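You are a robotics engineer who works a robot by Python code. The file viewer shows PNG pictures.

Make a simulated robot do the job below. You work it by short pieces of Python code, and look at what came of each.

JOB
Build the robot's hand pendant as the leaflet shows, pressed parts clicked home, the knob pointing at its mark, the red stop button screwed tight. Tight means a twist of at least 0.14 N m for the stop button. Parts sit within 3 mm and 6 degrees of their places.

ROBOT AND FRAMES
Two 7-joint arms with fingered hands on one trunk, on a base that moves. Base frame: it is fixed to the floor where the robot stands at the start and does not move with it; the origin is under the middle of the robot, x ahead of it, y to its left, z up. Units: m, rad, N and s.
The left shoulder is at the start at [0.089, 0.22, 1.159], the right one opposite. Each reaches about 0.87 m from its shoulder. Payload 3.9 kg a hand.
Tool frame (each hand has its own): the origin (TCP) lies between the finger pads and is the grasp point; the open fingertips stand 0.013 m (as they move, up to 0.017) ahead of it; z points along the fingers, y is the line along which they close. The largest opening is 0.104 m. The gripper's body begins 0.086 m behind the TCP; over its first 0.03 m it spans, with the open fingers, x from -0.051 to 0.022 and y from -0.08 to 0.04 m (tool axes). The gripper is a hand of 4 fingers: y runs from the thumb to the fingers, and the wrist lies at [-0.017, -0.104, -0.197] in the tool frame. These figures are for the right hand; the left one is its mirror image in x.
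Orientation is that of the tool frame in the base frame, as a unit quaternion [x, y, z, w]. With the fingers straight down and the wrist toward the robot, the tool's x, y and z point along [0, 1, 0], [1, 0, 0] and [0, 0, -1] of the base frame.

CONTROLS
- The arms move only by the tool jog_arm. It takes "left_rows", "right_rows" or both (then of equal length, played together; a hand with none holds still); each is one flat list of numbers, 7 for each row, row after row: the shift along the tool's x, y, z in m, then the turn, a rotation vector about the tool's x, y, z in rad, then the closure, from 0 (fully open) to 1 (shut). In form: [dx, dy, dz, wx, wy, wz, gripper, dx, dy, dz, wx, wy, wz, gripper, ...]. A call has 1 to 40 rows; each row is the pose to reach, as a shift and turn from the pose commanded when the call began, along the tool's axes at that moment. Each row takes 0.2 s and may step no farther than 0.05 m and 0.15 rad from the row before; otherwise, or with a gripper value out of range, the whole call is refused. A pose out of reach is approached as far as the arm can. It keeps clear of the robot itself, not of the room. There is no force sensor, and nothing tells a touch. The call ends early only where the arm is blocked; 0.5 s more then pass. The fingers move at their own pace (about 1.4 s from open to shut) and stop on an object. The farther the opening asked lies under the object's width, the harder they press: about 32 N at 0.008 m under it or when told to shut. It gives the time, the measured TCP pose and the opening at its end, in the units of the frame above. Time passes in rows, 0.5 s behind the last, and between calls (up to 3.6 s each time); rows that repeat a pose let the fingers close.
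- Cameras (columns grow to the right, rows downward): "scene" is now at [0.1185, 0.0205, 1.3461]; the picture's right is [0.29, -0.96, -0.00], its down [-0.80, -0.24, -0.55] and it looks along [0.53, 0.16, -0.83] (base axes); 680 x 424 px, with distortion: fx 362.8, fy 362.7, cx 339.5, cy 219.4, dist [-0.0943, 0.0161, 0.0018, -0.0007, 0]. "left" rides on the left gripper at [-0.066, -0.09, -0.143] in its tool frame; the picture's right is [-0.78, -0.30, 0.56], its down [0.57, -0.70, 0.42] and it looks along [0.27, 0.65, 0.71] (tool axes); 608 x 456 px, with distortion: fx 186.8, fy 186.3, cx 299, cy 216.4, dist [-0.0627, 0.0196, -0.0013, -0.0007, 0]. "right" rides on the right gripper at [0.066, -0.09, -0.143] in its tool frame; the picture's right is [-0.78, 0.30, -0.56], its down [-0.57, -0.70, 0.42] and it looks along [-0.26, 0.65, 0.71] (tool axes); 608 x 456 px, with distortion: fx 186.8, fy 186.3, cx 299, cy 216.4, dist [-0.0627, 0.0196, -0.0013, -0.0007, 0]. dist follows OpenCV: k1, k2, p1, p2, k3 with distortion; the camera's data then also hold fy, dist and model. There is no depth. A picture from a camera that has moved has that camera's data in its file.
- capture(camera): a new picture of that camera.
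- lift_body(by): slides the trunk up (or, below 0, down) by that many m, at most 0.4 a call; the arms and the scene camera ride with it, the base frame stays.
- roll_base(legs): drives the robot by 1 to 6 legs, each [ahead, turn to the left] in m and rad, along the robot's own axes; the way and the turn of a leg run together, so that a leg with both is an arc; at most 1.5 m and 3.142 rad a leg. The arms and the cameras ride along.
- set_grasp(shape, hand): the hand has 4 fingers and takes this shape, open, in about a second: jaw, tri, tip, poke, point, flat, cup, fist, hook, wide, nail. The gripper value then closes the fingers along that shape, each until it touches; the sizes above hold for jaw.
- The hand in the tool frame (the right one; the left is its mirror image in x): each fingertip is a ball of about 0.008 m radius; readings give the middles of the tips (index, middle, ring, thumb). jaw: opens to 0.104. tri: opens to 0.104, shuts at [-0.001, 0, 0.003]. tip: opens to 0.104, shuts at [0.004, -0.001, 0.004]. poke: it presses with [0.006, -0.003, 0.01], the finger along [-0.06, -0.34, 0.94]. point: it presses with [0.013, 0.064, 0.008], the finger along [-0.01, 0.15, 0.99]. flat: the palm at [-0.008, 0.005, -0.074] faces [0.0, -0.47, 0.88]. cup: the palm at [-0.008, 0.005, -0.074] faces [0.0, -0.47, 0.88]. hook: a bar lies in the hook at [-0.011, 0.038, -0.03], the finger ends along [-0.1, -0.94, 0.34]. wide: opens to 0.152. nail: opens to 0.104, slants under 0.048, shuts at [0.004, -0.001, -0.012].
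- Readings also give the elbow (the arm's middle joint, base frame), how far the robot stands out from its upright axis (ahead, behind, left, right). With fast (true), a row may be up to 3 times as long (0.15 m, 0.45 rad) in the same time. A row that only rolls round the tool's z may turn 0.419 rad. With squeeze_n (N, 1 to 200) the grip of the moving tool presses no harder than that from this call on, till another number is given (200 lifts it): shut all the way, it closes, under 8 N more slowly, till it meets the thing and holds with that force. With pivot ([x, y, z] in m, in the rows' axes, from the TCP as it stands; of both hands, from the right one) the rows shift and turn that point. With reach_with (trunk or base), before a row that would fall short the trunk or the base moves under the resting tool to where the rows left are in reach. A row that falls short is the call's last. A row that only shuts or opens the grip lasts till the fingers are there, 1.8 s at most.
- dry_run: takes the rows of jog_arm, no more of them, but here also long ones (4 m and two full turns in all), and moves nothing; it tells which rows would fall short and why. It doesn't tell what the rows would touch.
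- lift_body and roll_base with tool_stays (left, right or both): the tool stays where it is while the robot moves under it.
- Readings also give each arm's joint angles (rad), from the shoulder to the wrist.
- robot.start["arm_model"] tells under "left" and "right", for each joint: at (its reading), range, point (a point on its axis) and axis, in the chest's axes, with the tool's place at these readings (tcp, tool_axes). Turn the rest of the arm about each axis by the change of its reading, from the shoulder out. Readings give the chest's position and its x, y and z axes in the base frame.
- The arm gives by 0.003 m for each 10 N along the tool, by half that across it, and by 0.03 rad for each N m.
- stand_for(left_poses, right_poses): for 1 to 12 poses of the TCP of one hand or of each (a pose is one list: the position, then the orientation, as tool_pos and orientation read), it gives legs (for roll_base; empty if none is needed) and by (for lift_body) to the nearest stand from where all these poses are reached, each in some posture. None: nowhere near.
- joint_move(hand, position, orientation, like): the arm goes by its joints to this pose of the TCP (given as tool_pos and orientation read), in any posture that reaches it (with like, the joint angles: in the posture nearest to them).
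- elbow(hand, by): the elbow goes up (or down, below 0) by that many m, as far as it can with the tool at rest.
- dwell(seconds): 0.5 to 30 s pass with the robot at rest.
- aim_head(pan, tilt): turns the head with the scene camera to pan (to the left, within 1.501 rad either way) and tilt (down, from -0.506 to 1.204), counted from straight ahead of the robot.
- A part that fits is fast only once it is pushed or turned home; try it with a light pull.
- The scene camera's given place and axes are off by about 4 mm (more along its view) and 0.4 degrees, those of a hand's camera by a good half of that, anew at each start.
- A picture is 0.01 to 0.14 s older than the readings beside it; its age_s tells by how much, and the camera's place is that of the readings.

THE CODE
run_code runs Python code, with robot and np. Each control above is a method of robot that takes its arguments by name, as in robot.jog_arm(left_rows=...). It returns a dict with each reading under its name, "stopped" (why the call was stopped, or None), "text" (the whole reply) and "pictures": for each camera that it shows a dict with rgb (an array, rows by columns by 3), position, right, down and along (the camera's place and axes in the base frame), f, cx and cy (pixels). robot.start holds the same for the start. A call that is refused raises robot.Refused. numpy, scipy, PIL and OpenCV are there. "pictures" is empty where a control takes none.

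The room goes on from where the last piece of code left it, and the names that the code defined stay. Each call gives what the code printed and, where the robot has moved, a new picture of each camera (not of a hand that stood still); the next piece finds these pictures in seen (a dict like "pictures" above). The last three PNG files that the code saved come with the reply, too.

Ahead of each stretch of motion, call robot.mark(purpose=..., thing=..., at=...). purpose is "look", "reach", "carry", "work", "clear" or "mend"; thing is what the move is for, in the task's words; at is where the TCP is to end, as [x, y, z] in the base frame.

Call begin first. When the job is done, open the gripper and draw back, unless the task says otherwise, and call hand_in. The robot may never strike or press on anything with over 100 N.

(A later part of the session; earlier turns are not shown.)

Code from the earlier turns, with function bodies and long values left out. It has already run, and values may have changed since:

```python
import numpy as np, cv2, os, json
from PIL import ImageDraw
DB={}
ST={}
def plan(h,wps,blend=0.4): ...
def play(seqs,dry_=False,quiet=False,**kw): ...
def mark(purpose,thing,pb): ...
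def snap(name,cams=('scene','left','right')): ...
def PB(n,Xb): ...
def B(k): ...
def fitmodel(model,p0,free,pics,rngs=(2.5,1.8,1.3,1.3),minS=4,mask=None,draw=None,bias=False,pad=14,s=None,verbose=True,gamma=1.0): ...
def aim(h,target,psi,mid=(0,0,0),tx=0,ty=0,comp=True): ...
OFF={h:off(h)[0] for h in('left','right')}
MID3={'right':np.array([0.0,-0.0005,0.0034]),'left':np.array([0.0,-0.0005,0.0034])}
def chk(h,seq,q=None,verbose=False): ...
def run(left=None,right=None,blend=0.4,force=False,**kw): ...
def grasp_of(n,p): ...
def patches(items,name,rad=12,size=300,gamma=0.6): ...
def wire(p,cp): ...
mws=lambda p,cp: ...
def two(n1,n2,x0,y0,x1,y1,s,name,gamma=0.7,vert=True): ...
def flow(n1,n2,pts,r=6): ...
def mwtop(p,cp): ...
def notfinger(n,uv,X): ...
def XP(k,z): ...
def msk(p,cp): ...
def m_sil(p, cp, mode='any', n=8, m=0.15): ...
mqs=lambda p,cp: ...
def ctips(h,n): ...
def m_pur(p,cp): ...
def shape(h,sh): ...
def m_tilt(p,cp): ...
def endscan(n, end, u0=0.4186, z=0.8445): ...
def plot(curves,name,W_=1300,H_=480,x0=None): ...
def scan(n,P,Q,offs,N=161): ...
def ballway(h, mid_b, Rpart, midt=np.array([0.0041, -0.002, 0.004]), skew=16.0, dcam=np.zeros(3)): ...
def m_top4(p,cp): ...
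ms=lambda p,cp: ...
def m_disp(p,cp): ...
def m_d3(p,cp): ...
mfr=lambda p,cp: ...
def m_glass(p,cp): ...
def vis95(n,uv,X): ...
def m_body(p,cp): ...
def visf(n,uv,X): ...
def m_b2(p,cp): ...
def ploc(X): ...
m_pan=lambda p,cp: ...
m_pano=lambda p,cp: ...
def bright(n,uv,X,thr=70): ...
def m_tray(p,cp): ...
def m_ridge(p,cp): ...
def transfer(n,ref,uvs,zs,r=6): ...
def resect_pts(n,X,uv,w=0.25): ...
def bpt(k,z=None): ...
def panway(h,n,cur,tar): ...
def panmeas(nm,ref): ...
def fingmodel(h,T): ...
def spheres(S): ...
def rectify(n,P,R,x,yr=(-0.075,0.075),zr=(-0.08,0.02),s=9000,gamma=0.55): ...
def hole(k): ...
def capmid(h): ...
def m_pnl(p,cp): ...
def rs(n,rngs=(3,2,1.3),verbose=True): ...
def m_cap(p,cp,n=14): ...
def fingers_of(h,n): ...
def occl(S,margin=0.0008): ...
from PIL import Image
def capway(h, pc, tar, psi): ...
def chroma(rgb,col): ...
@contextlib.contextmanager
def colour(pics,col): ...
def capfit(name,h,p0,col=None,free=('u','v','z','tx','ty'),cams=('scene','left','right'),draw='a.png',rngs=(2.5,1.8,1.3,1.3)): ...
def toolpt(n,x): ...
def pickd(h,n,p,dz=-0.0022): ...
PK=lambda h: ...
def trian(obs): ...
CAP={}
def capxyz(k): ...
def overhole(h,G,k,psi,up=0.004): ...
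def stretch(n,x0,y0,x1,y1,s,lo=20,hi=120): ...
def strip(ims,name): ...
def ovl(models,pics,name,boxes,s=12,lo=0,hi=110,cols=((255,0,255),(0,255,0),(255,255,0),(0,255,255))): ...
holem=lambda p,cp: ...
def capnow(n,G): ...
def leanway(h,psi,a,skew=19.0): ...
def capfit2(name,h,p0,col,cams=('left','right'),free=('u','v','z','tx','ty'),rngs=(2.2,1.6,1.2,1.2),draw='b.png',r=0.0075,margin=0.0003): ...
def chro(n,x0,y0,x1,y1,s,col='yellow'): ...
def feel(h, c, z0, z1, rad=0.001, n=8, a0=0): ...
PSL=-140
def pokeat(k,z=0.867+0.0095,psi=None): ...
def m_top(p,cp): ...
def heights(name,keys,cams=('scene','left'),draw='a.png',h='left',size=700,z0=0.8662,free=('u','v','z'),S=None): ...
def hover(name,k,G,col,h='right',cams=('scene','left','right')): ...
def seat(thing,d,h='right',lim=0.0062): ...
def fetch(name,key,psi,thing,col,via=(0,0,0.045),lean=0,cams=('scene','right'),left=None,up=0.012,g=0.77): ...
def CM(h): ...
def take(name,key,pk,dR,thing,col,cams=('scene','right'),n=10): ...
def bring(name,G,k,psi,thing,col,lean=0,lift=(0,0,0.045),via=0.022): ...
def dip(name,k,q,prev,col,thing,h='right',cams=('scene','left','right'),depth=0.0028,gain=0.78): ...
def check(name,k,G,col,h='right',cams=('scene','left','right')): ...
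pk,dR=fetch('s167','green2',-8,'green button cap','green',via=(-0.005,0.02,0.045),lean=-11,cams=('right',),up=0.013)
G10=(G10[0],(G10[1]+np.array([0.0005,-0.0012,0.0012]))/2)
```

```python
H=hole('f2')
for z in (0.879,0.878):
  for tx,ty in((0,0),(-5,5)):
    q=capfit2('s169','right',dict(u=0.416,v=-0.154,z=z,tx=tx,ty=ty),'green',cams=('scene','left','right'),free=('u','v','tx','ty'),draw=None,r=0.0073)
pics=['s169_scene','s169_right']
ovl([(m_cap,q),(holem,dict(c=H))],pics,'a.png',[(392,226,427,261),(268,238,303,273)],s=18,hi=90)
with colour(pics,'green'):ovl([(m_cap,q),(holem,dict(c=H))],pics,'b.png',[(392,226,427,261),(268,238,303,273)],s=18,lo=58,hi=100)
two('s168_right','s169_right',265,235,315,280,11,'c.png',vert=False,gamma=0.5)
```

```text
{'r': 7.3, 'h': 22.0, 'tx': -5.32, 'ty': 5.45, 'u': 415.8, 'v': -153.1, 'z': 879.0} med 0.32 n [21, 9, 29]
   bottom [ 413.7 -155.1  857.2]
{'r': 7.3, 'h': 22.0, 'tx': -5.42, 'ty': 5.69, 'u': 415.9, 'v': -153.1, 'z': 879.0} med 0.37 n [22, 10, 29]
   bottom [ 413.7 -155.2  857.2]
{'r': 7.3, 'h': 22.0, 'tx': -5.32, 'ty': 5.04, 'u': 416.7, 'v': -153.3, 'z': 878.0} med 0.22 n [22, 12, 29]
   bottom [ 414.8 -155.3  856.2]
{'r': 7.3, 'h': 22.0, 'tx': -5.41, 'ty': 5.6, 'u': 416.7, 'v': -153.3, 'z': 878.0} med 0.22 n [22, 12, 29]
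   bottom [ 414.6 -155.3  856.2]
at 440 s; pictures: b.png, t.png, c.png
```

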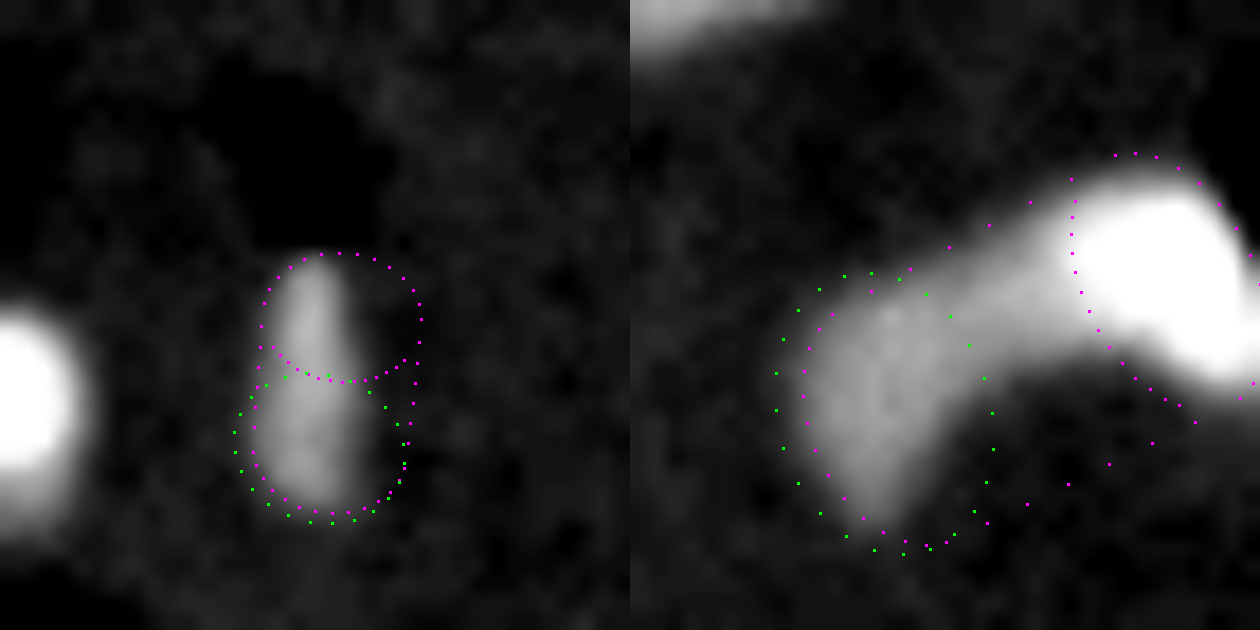

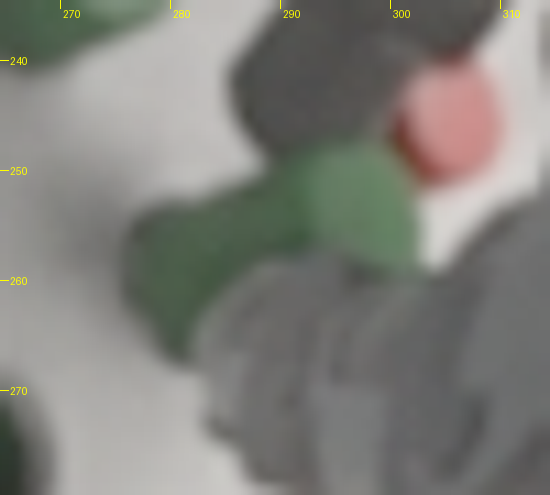

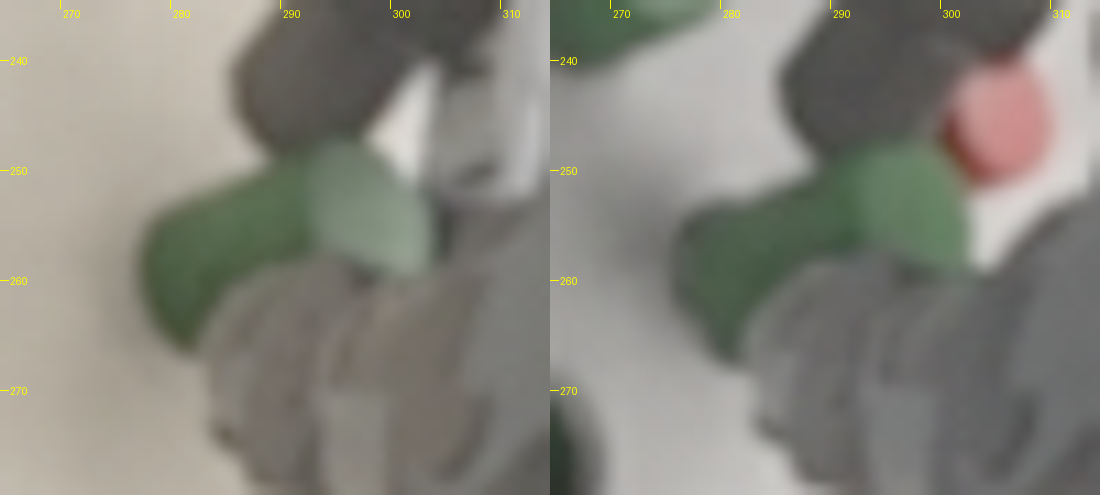

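```python
q=dict(q,u=0.4155,v=-0.1538,z=0.8783,tx=-2,ty=2)
G=grasp_of('s169_right',dict(q,psi=0))
def feelin(thing,d,gap,h='right',rad=0.0008,a0=180):
    p0=ST[h][:3].copy();c=p0[:2]+d
    mark('carry',thing,np.r_[c,p0[2]-gap-0.009])
    sq=feel(h,c,p0[2]-gap-0.0009,p0[2]-gap-0.0023,rad=rad,n=6,a0=a0)
    sq[0,2]=p0[2]-gap*0.3;sq[1,2]=p0[2]-gap*0.8
    x=sq[-1].copy();x[2]-=0.0012
    return play({h:np.vstack([sq,x])})
r=feelin('green button cap',[0.0011,-0.0001],0.0027)
q2,e=check('s170','f2',G,'green');print('expected',875.6-3.5)
```

```text
right t 442.2 tcp [ 0.4182 -0.1555  0.874 ] psi 26.8 off mm [-0.9 -1.   3.7] deg [ 0.54 -0.06  0.22] gap 0.0089 stopped None
carried top [ 417.3 -154.6  872.6] tilt -2.0 2.0 bottom [ 416.5 -155.3  850.7]
hole [ 416.2 -155.   853.6]
{'r': 7.4, 'h': 20.0, 'tx': -0.65, 'ty': 0.07, 'u': 420.6, 'v': -155.4, 'z': 870.0} med 0.22 n [15, 7, 22]
   bottom [ 420.5 -155.6  849.9]
expected 872.1
at 442 s; pictures: scene, right, a.png
```

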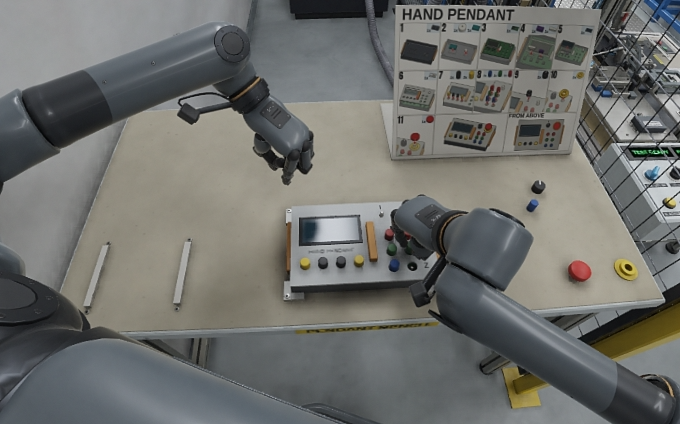

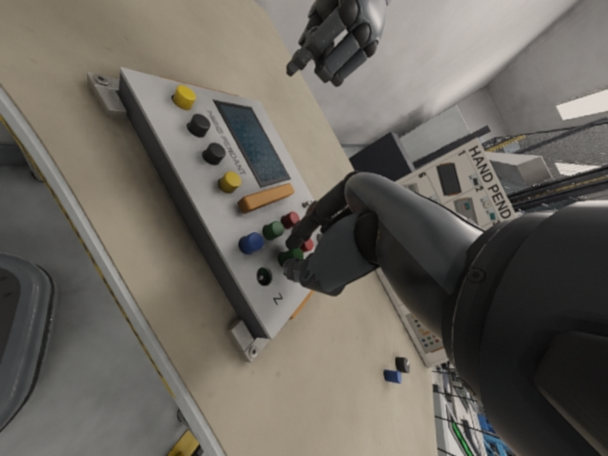

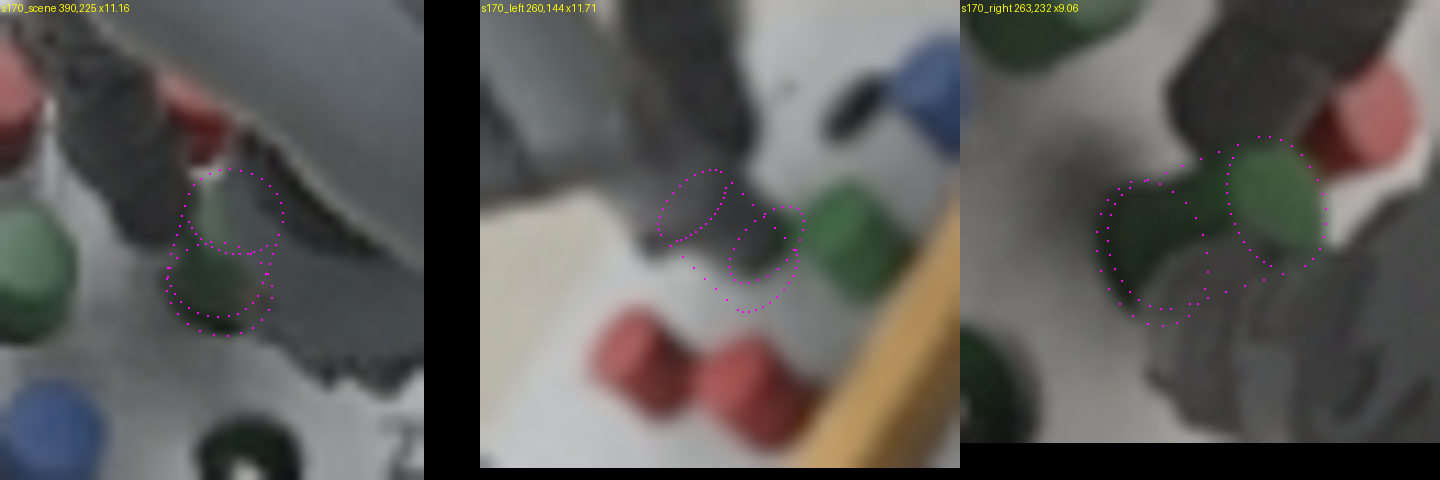

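```python
seat('green button cap',[-0.0004,-0.0002,-0.0054])
OFF['right']=np.array([0,0.0003,0.003])
pk,dR=fetch('s171','blue2',25,'blue button cap','blue',via=(-0.005,0.015,0.04))
Q=heights('s171',['n1','f1','n2','f2','n3'],h='right')
```

```text
right t 443.1 tcp [ 0.4175 -0.1547  0.8687] psi 26.8 off mm [-1.1  0.   3.8] deg [ 0.55 -0.22  0.23] gap 0.0089 stopped None
right t 444.4 tcp [ 0.4177 -0.1549  0.8683] psi 26.8 off mm [-1.  -0.2  3.4] deg [ 0.46 -0.14  0.22] gap 0.0228 stopped None
[[  8.1  17.7   3.8]
 [-10.9  -2.8 -56.9]
 [-29.9  -3.3 -63.9]
 [ -0.7 -20.8   2.3]]
right t 447.4 tcp [ 0.5178 -0.4274  0.8543] psi 25.2 off mm [-0.2 -0.4  1.6] deg [ 0.33 -0.15  0.17] gap 0.0232 stopped None
resect s171_right [-1.7 -0.2 -1.1  0.4 -0.6 -0.2] n 21 med 0.00
{'r': 7.5, 'h': 22.0, 'tx': 0.0, 'ty': 0.0, 'u': 516.0, 'v': -424.7, 'z': 842.7} med 0.24 n [40, 23]
bottom [ 515.992  -424.7431  820.7   ]
pick move [  2.4  -0.3 -11.1]
n1 {'u': 446.8, 'v': -122.9, 'z': 866.9, 'r': 7.4} med 0.10 n [28, 28]
f1 {'u': 447.0, 'v': -154.8, 'z': 866.5, 'r': 7.4} med 0.10 n [28, 28]
n2 {'u': 416.6, 'v': -123.7, 'z': 866.9, 'r': 7.4} med 0.11 n [28, 28]
f2 {'u': 417.3, 'v': -155.3, 'z': 866.6, 'r': 7.4} med 0.12 n [28, 28]
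n3 {'u': 386.9, 'v': -123.6, 'z': 867.1, 'r': 7.4} med 0.13 n [28, 28]
at 447 s; pictures: scene, right, b.png, a.png
```

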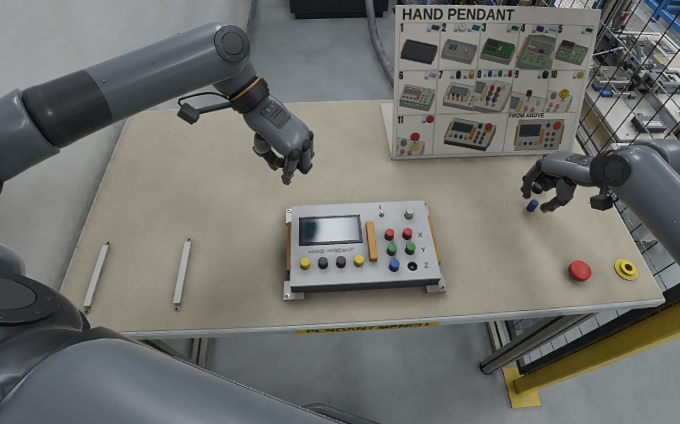

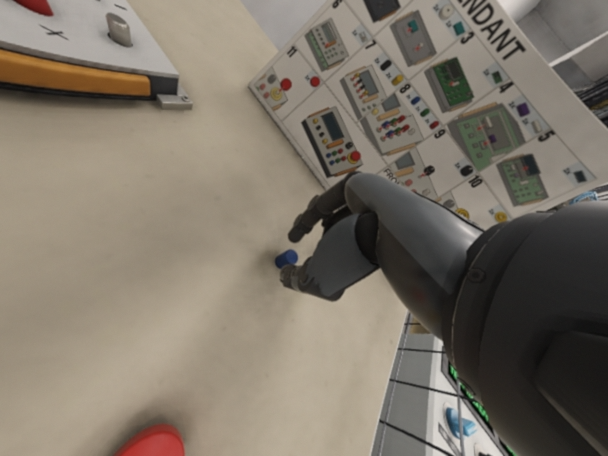

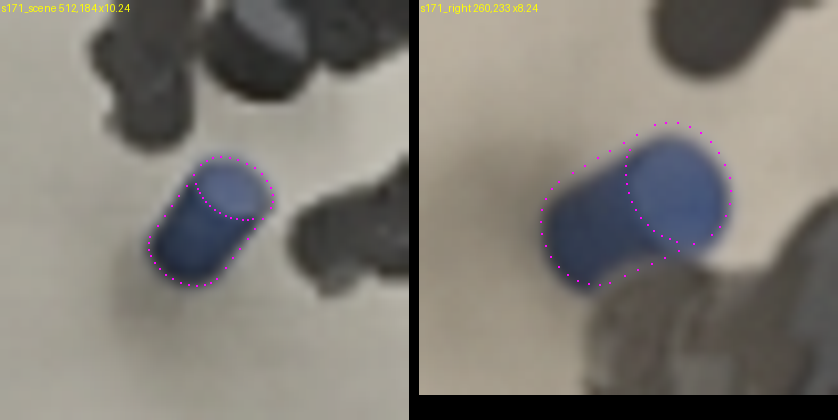

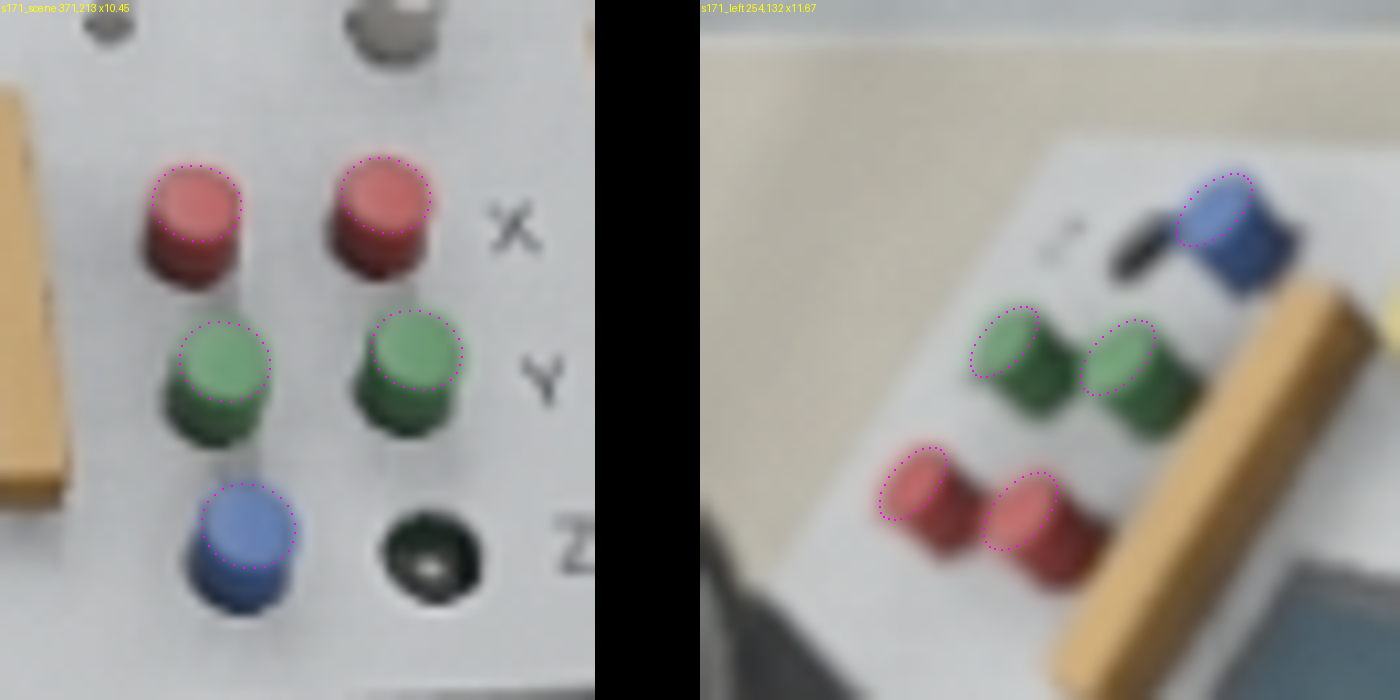

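```python
G11=take('s172','blue2',pk,np.array([0.0005,-0.0005,-0.0113]),'blue button cap','blue')
G11=(G11[0],np.array([0.0008,-0.001,0.0008]))
q=bring('s173',G11,'f3',25,'blue button cap','blue',lift=(-0.003,0.008,0.042),via=0.022)
```

```text
right t 448.5 tcp [ 0.5172 -0.4271  0.8442] psi 25.2 off mm [-1.2  0.4  2.8] deg [ 0.41 -0.23  0.17] gap 0.0232 stopped None
right t 450.0 tcp [ 0.5173 -0.427   0.8442] psi 25.2 off mm [-1.2  0.5  2.8] deg [ 0.41 -0.23  0.17] gap 0.0095 stopped None
[[  8.3   9.2   4.5]
 [-10.3  -3.3 -52. ]
 [-29.3  -6.1 -59.3]
 [ -2.1 -14.7   2. ]]
{'r': 7.5, 'h': 22.0, 'tx': 0.0, 'ty': 0.0, 'u': 515.7, 'v': -427.4, 'z': 842.7} med 0.18 n [29, 21]
bottom [ 515.6721 -427.4096  820.7   ]
in hand [-0.5 -1.5  1.6]
right t 453.3 tcp [ 0.3864 -0.1563  0.8802] psi 25.2 off mm [-1.7 -0.1  4.3] deg [ 0.33 -0.15  0.17] gap 0.0104 stopped None
carried top [ 385.8 -154.9  878.7] tilt -0.1 -0.0 bottom [ 385.8 -154.9  856.7]
{'r': 7.4, 'h': 22.0, 'tx': 0.44, 'ty': 3.57, 'u': 387.2, 'v': -156.8, 'z': 877.5} med 0.19 n [33, 13, 22]
   bottom [ 385.8 -156.6  855.5]
ballmid [ 383.3 -153.1  876. ] hole [ 386.2 -155.3  853.6] foot to hole [ 0.4  1.3 -1.9]
at 453 s; pictures: scene, right, b.png, a.png
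```

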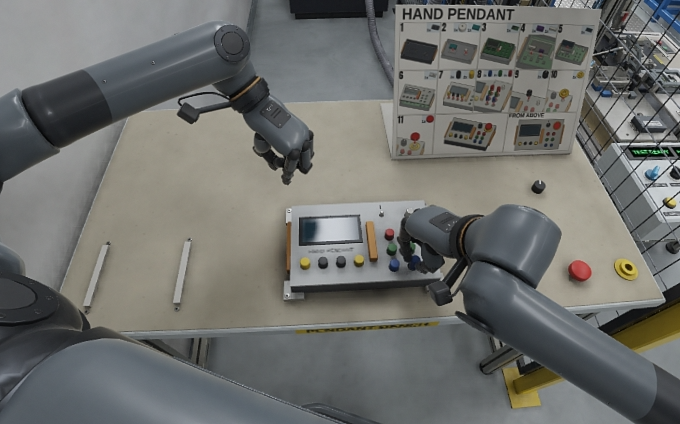

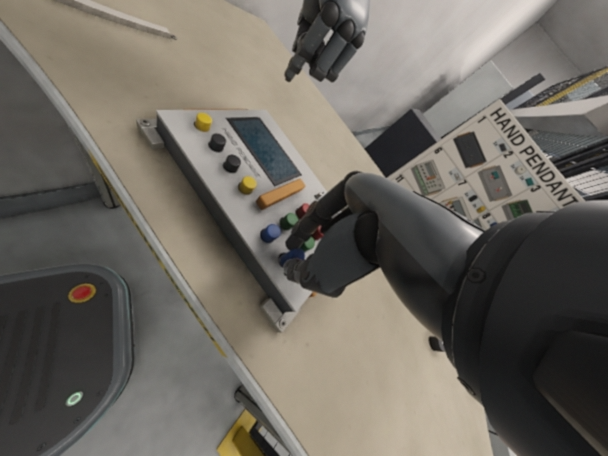

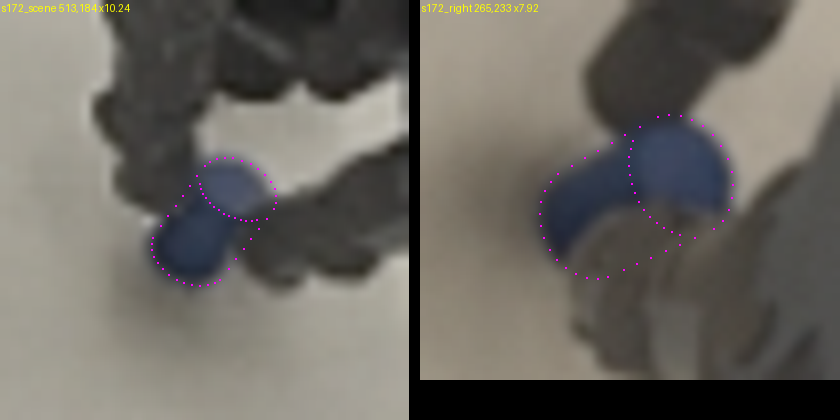

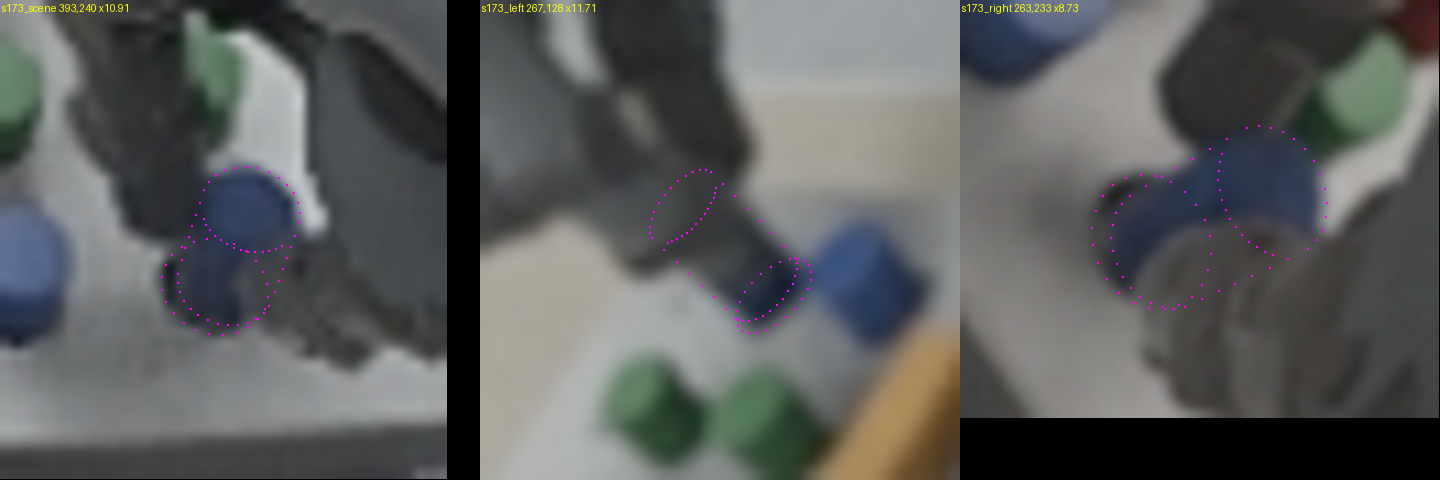

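```python
q=dict(q,u=q['u']-0.0004,z=q['z']+0.0005)
G=grasp_of('s173_right',dict(q,psi=0))
r=feelin('blue button cap',[0.0005,0.0009],0.0023,a0=90)
q2,e=check('s174','f3',G,'blue');print('expected',875.6-3.5)
```

```text
right t 455.9 tcp [ 0.3864 -0.1567  0.874 ] psi 25.2 off mm [-2.3 -1.5  3.9] deg [ 0.41 -0.23  0.17] gap 0.0099 stopped None
carried top [ 387.3 -156.3  872. ] tilt 0.4 3.5 bottom [ 385.9 -156.1  850. ]
hole [ 386.2 -155.3  853.6]
{'r': 7.4, 'h': 19.4, 'tx': 2.07, 'ty': 3.53, 'u': 388.0, 'v': -156.4, 'z': 870.4} med 0.18 n [30, 13, 22]
   bottom [ 386.8 -155.7  851.1]
expected 872.1
at 456 s; pictures: scene, right, a.png
```

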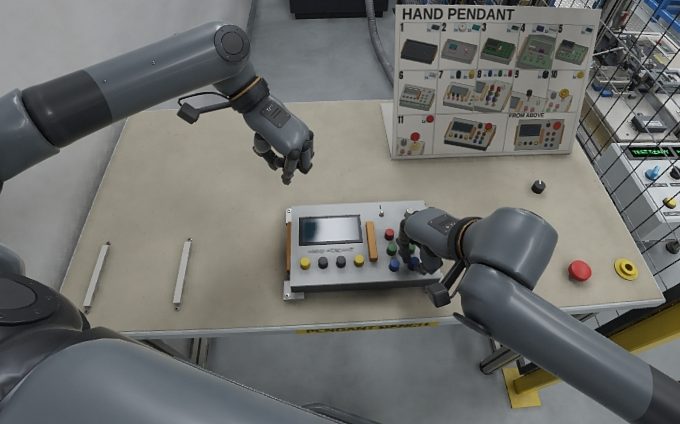

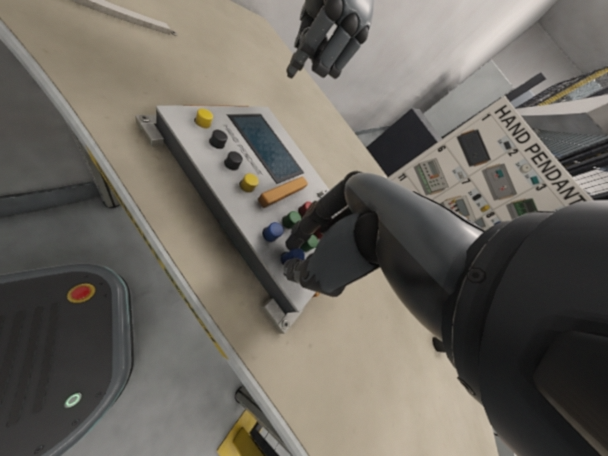

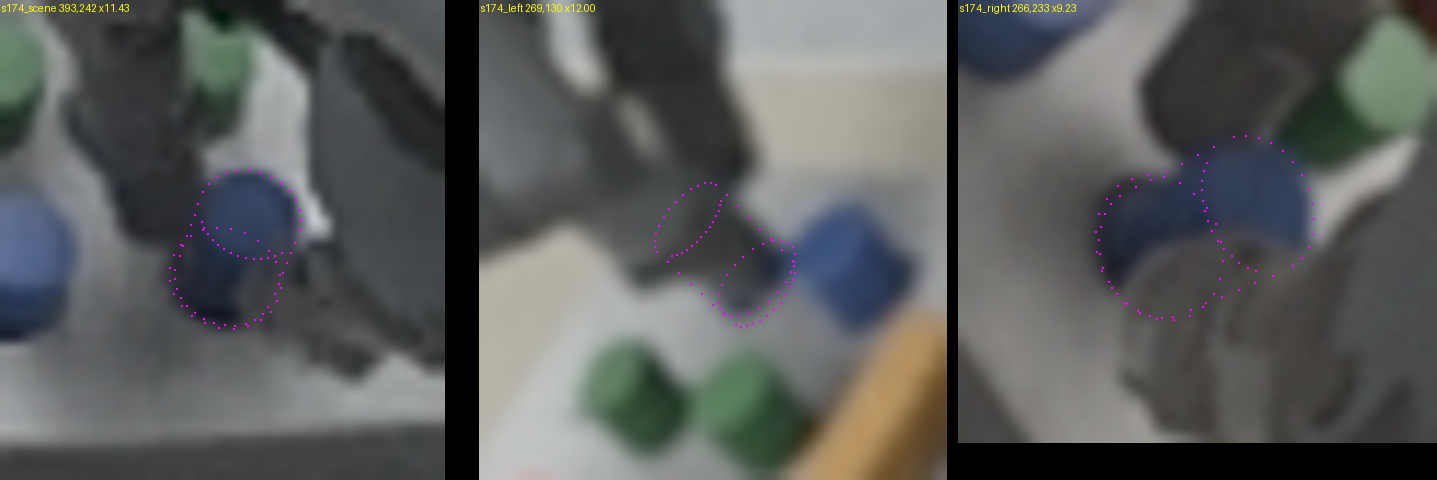

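```python
seat('blue button cap',[-0.0003,0.0005,-0.0045])
kp=['s123_right','s124_right','s160_right','s161_right','s167_right','s132_right','s162_scene']
KN=dict(u=0.565,v=-0.458,z=0.838,r=0.012,h=0.0174,tx=0,ty=0)
for n in kp:
    print(n,end=' ');fitmodel(m_cap,KN,['u','v','r'],[n],rngs=(5,3,2,1.3))
KN=fitmodel(m_cap,KN,['u','v','z','r','h'],['s123_right','s124_right','s160_right','s161_right','s167_right','s162_scene'],rngs=(4,3,2,1.3),draw='a.png',gamma=0.6)
patches([('s156_right',hole('knob')+[0,0,0.004]),('s157_right',hole('knob')+[0,0,0.004]),('s152_right',hole('knob')+[0,0,0.004]),('s110_left',hole('knob')+[0,0,0.004])],'b.png',rad=22,size=380,gamma=1.0)
patches([('s156_right',hole('stop')+[0,0,0.008]),('s152_right',hole('stop')+[0,0,0.008]),('s171_right',hole('stop')+[0,0,0.008]),('s110_left',hole('stop')+[0,0,0.008])],'c.png',rad=26,size=380,gamma=1.0)
```

```text
right t 456.7 tcp [ 0.3875 -0.1559  0.8694] psi 25.2 off mm [-0.8 -1.2  3.8] deg [ 0.33 -0.15  0.17] gap 0.0099 stopped None
right t 458.2 tcp [ 0.3884 -0.1549  0.8682] psi 25.2 off mm [ 0.  -0.2  2.6] deg [ 0.33 -0.15  0.17] gap 0.022 stopped None
[[  8.7  17.    3.8]
 [-11.2  -3.2 -47.5]
 [-30.4  -6.7 -54.7]
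 [ -0.6 -19.1   1.7]]
s123_right {'u': 564.1, 'v': -458.6, 'z': 838.0, 'r': 11.5, 'h': 17.4, 'tx': 0.0, 'ty': 0.0} med 0.11 n [52]
s124_right {'u': 564.7, 'v': -458.1, 'z': 838.0, 'r': 11.5, 'h': 17.4, 'tx': 0.0, 'ty': 0.0} med 0.09 n [51]
s160_right {'u': 565.5, 'v': -459.1, 'z': 838.0, 'r': 11.5, 'h': 17.4, 'tx': 0.0, 'ty': 0.0} med 0.11 n [52]
s161_right {'u': 564.2, 'v': -458.3, 'z': 838.0, 'r': 11.5, 'h': 17.4, 'tx': 0.0, 'ty': 0.0} med 0.11 n [52]
s167_right {'u': 564.4, 'v': -460.2, 'z': 838.0, 'r': 11.5, 'h': 17.4, 'tx': 0.0, 'ty': 0.0} med 0.20 n [54]
s132_right {'u': 564.9, 'v': -458.9, 'z': 838.0, 'r': 11.9, 'h': 17.4, 'tx': 0.0, 'ty': 0.0} med 0.36 n [32]
s162_scene {'u': 563.5, 'v': -455.3, 'z': 838.0, 'r': 11.5, 'h': 17.4, 'tx': 0.0, 'ty': 0.0} med 0.10 n [50]
{'u': 565.1, 'v': -459.2, 'z': 835.5, 'r': 11.7, 'h': 16.9, 'tx': 0.0, 'ty': 0.0} med 0.47 n [53, 52, 42, 53, 40, 52]
at 458 s; pictures: scene, right, a.png, b.png, c.png
```

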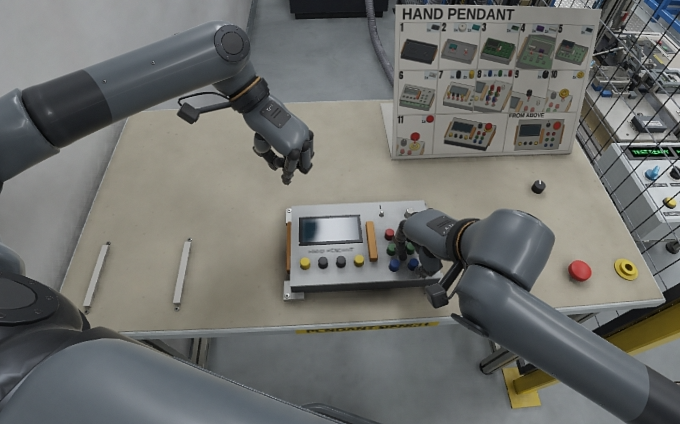

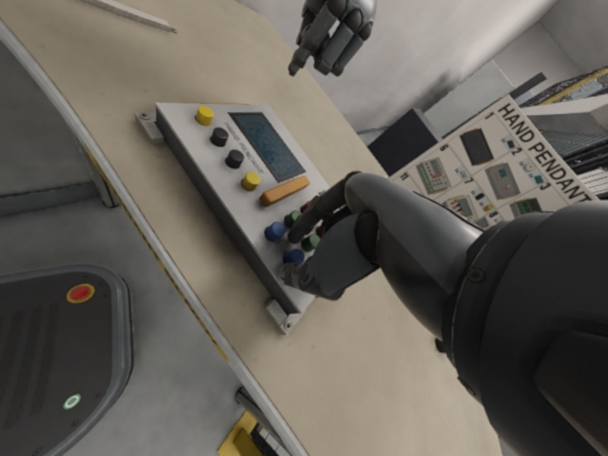

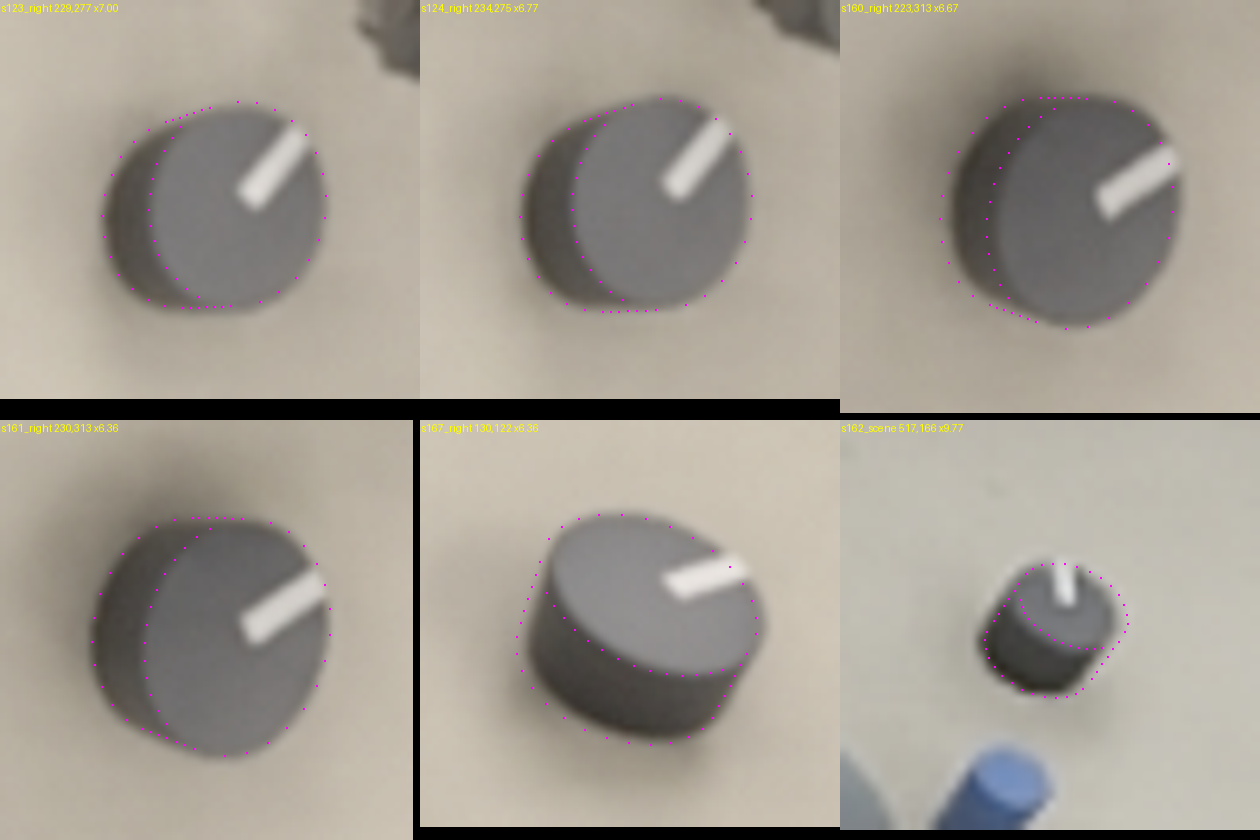

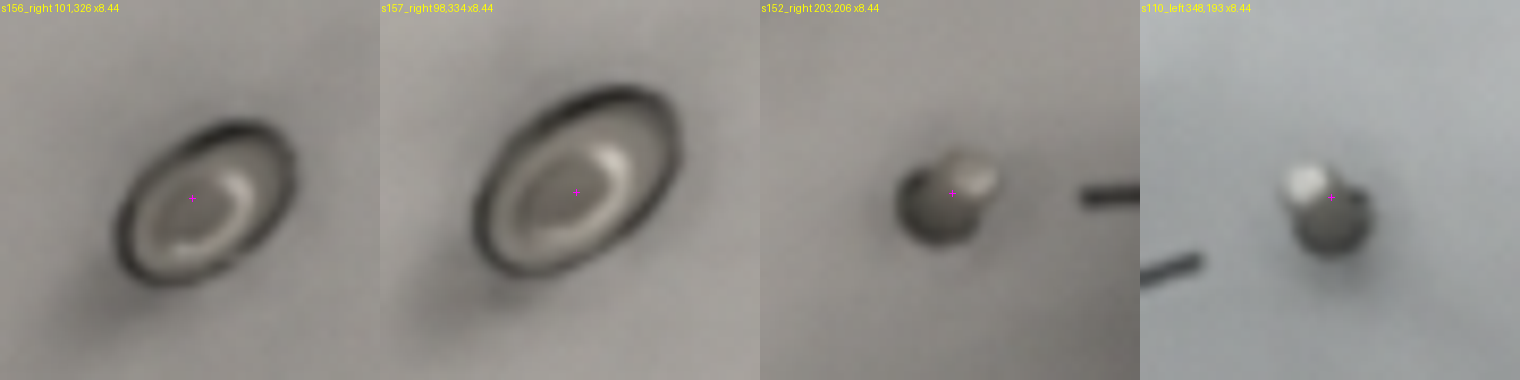

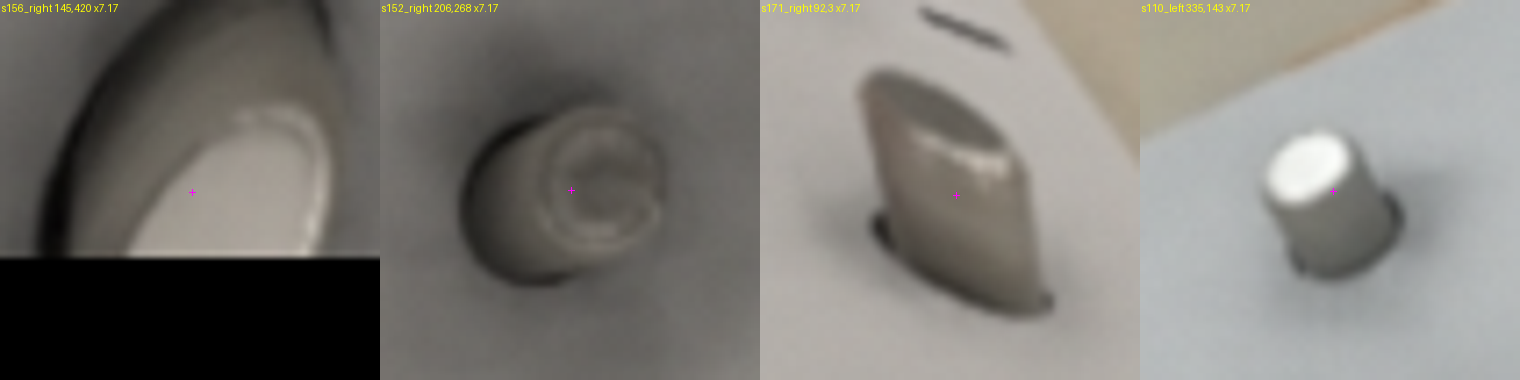

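```python
def topview(n,c,z,half=0.016,N=160):
    a=np.linspace(half,-half,N);U,V=np.meshgrid(c[0]+a,c[1]+a,indexing='ij')
    uv=PB(n,np.c_[U.ravel(),V.ravel(),np.full(U.size,z)]).astype(np.float32)
    import cv2
    return cv2.remap(DB[n]['rgb'],uv[:,0].reshape(N,N),uv[:,1].reshape(N,N),cv2.INTER_CUBIC),U,V
def pointer(n,c,z,r=0.0098,verbose=True,mask=None):
    im,U,V=topview(n,c,z);g=im.astype(float).mean(2);R_=np.hypot(U-c[0],V-c[1]);m=R_<r
    if mask is not None:m&=mask(U,V)
    bg=np.median(g[m]);w=np.clip(g-bg-0.3*(g[m].max()-bg),0,None)*m
    cu,cv=(w*U).sum()/w.sum(),(w*V).sum()/w.sum()
    Cv=np.cov(np.c_[U.ravel(),V.ravel()].T,aweights=w.ravel());ev,E=np.linalg.eigh(Cv);d=E[:,1]*np.sign(E[:,1]@[cu-c[0],cv-c[1]])
    a1,a2=np.degrees(np.arctan2(d[1],d[0])),np.degrees(np.arctan2(cv-c[1],cu-c[0]))
    if verbose:print(n,'axis %.1f  centroid dir %.1f'%(a1,a2),np.round(np.sqrt(ev)*1e3,2))
    return a1,a2,im
ims=[]
for n in ['s123_right','s124_right','s160_right','s161_right','s167_right','s162_scene']:
    k=fitmodel(m_cap,dict(KN,z=0.8372,h=0.0166),['u','v','r'],[n],rngs=(5,3,2,1.3),verbose=False)
    ims.append(Image.fromarray(pointer(n,(k['u'],k['v']),0.8372)[2]).resize((250,250)))
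strip(ims,'a.png')
Hk=hole('knob');print(Hk*1e3,hole('stop')*1e3)
ims=[Image.fromarray(topview(n,Hk+[0.01,0,0],0.8536,half=0.02)[0]).resize((360,360)) for n in('s152_right','s153_right','s110_left','s171_scene')]
for im in ims:ImageDraw.Draw(im).line([(180,0),(180,360)],fill=(255,0,255))
strip(ims,'b.png')
SH=fitmodel(m_top,dict(u=Hk[0],v=Hk[1],z=0.8627,r=0.003),['u','v','z','r'],['s152_right','s153_right','s110_left','s111_left','s171_scene','s146_left'],draw='c.png')
```

```text
s123_right axis -17.6  centroid dir -18.9 [0.85 2.46]
s124_right axis -18.1  centroid dir -18.6 [0.83 2.44]
s160_right axis -17.3  centroid dir -19.6 [0.86 2.51]
s161_right axis -17.7  centroid dir -19.1 [0.85 2.46]
s167_right axis -18.4  centroid dir -15.7 [0.88 2.39]
s162_scene axis -15.1  centroid dir -23.3 [0.98 2.32]
[ 491.8992 -114.4691  853.6   ] [ 488.2135 -164.5008  853.6   ]
{'u': 492.8, 'v': -114.7, 'z': 861.7, 'r': 1.8} med 0.26 n [24, 21, 28, 28, 16, 17]
at 458 s; pictures: a.png, b.png, c.png
```

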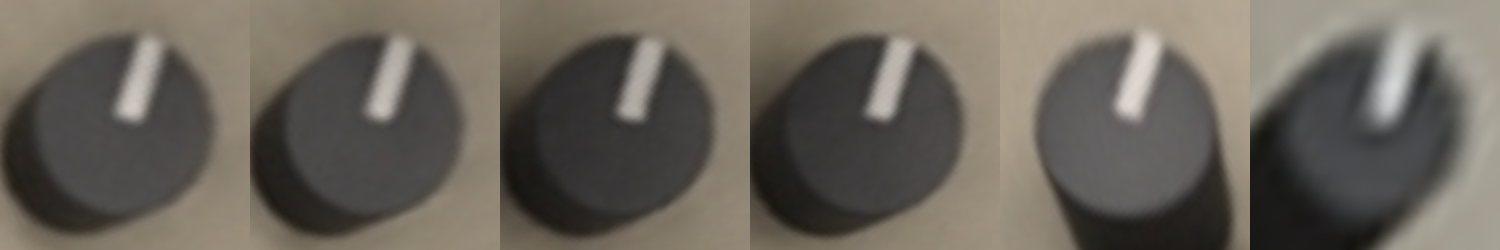

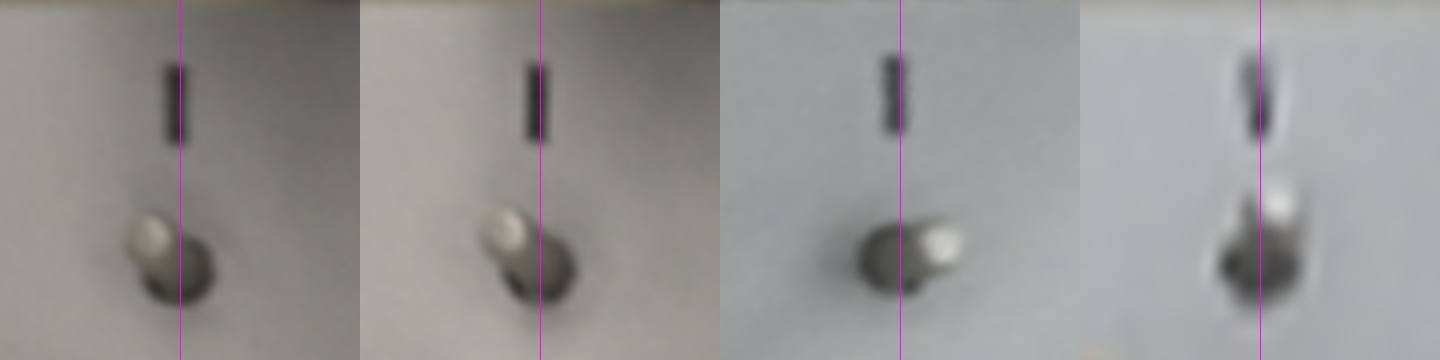

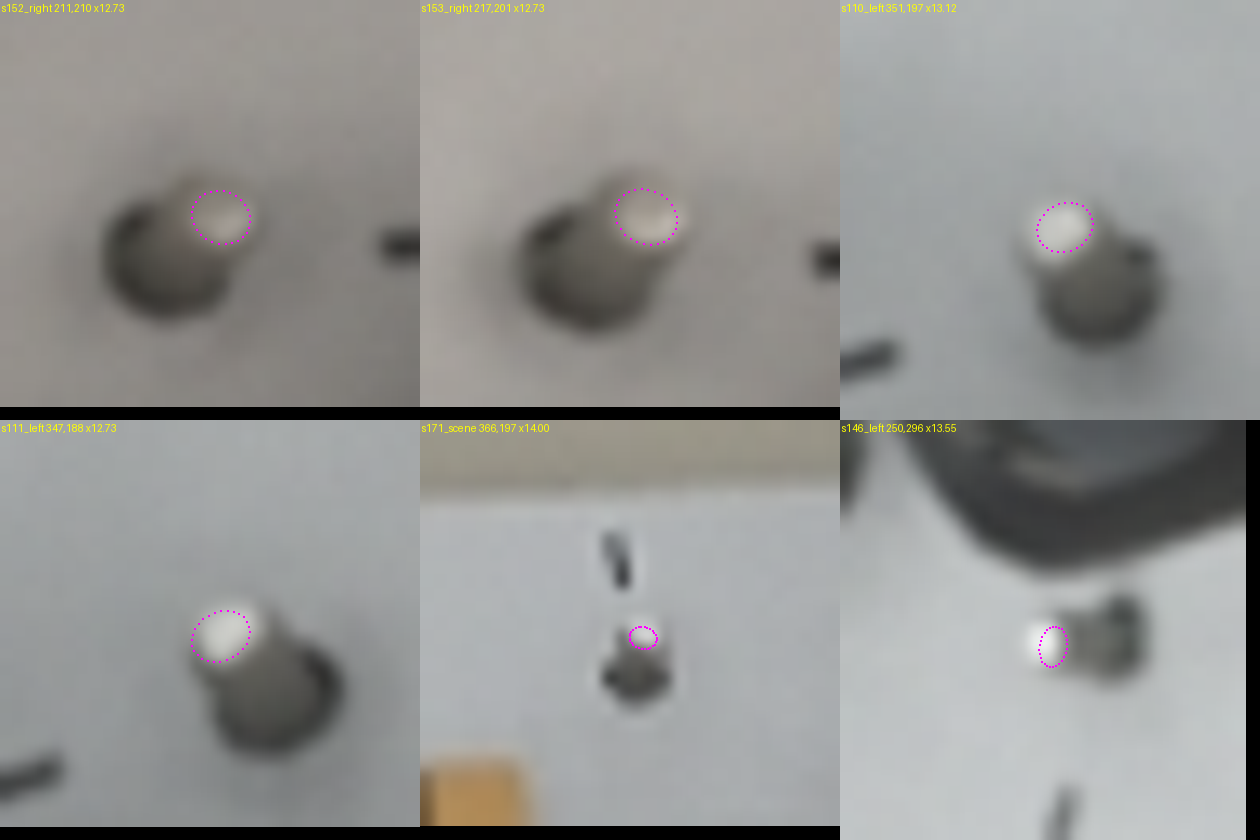

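```python
KN=dict(u=0.5646,v=-0.4587,z=0.8372,r=0.0117,h=0.0166,tx=0,ty=0)
print(MID3)
PSK=12
pr=np.array([KN['u'],KN['v'],0.885])
corr=np.array([0.0018,-0.001,0])
pl=pokeat('n1')+corr+[0,0,0.004]
mark('reach','red button cap',pl)
r=run(right=[dict(d=[0,0,0.02],v=0.08),dict(d=[0.003,-0.006,0.02],v=0.15),dict(p=pr+[-0.005,0.01,0.02],psi=PSK,v=0.22),dict(p=pr,v=0.1)],
      left=[dict(d=[0,0,0],t=0.9),dict(p=pl+[0.005,0.01,0.022],psi=PSL,v=0.18),dict(p=pl,v=0.05)])
snap('s175')
for c in ['scene','left']: rs('s175_'+c)
print(ctips('left','s175_left')[0]*1e3,hole('n1')*1e3,np.array(r['left_fingertips'][0])*1e3)
Q=heights('s175',['n3','f3','f2'],draw='a.png')
```

```text
{'right': array([ 0.    , -0.0005,  0.0034]), 'left': array([ 0.    , -0.0005,  0.0034])}
left t 461.5 tcp [ 0.4505 -0.1307  0.8842] psi -140.0 off mm [-1.5 -1.6  1.9] deg [ 0.39  0.15 -0.  ] gap 0.0 stopped None
right t 461.5 tcp [ 0.565  -0.4584  0.8883] psi 12.1 off mm [0.4 0.3 3.3] deg [ 0.37 -0.44  0.14] gap 0.0221 stopped None
resect s175_scene [-0.5 -0.4  0.  -0.6 -0.9 -1.1] n 125 med 0.13
resect s175_left [ 0.6  0.3 -0.6  3.4  0.1 -1.4] n 108 med 0.10
[ 443.5275 -124.8118  881.3649] [ 445.9196 -122.8419  853.6   ] [-7.   1.8  3.1]
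n3 {'u': 386.9, 'v': -123.7, 'z': 866.8, 'r': 7.4} med 0.11 n [28, 28]
f3 {'u': 386.8, 'v': -155.6, 'z': 866.9, 'r': 7.4} med 0.11 n [27, 28]
f2 {'u': 417.4, 'v': -155.1, 'z': 867.1, 'r': 7.4} med 0.10 n [28, 7]
at 462 s; pictures: scene, right, left, a.png
```

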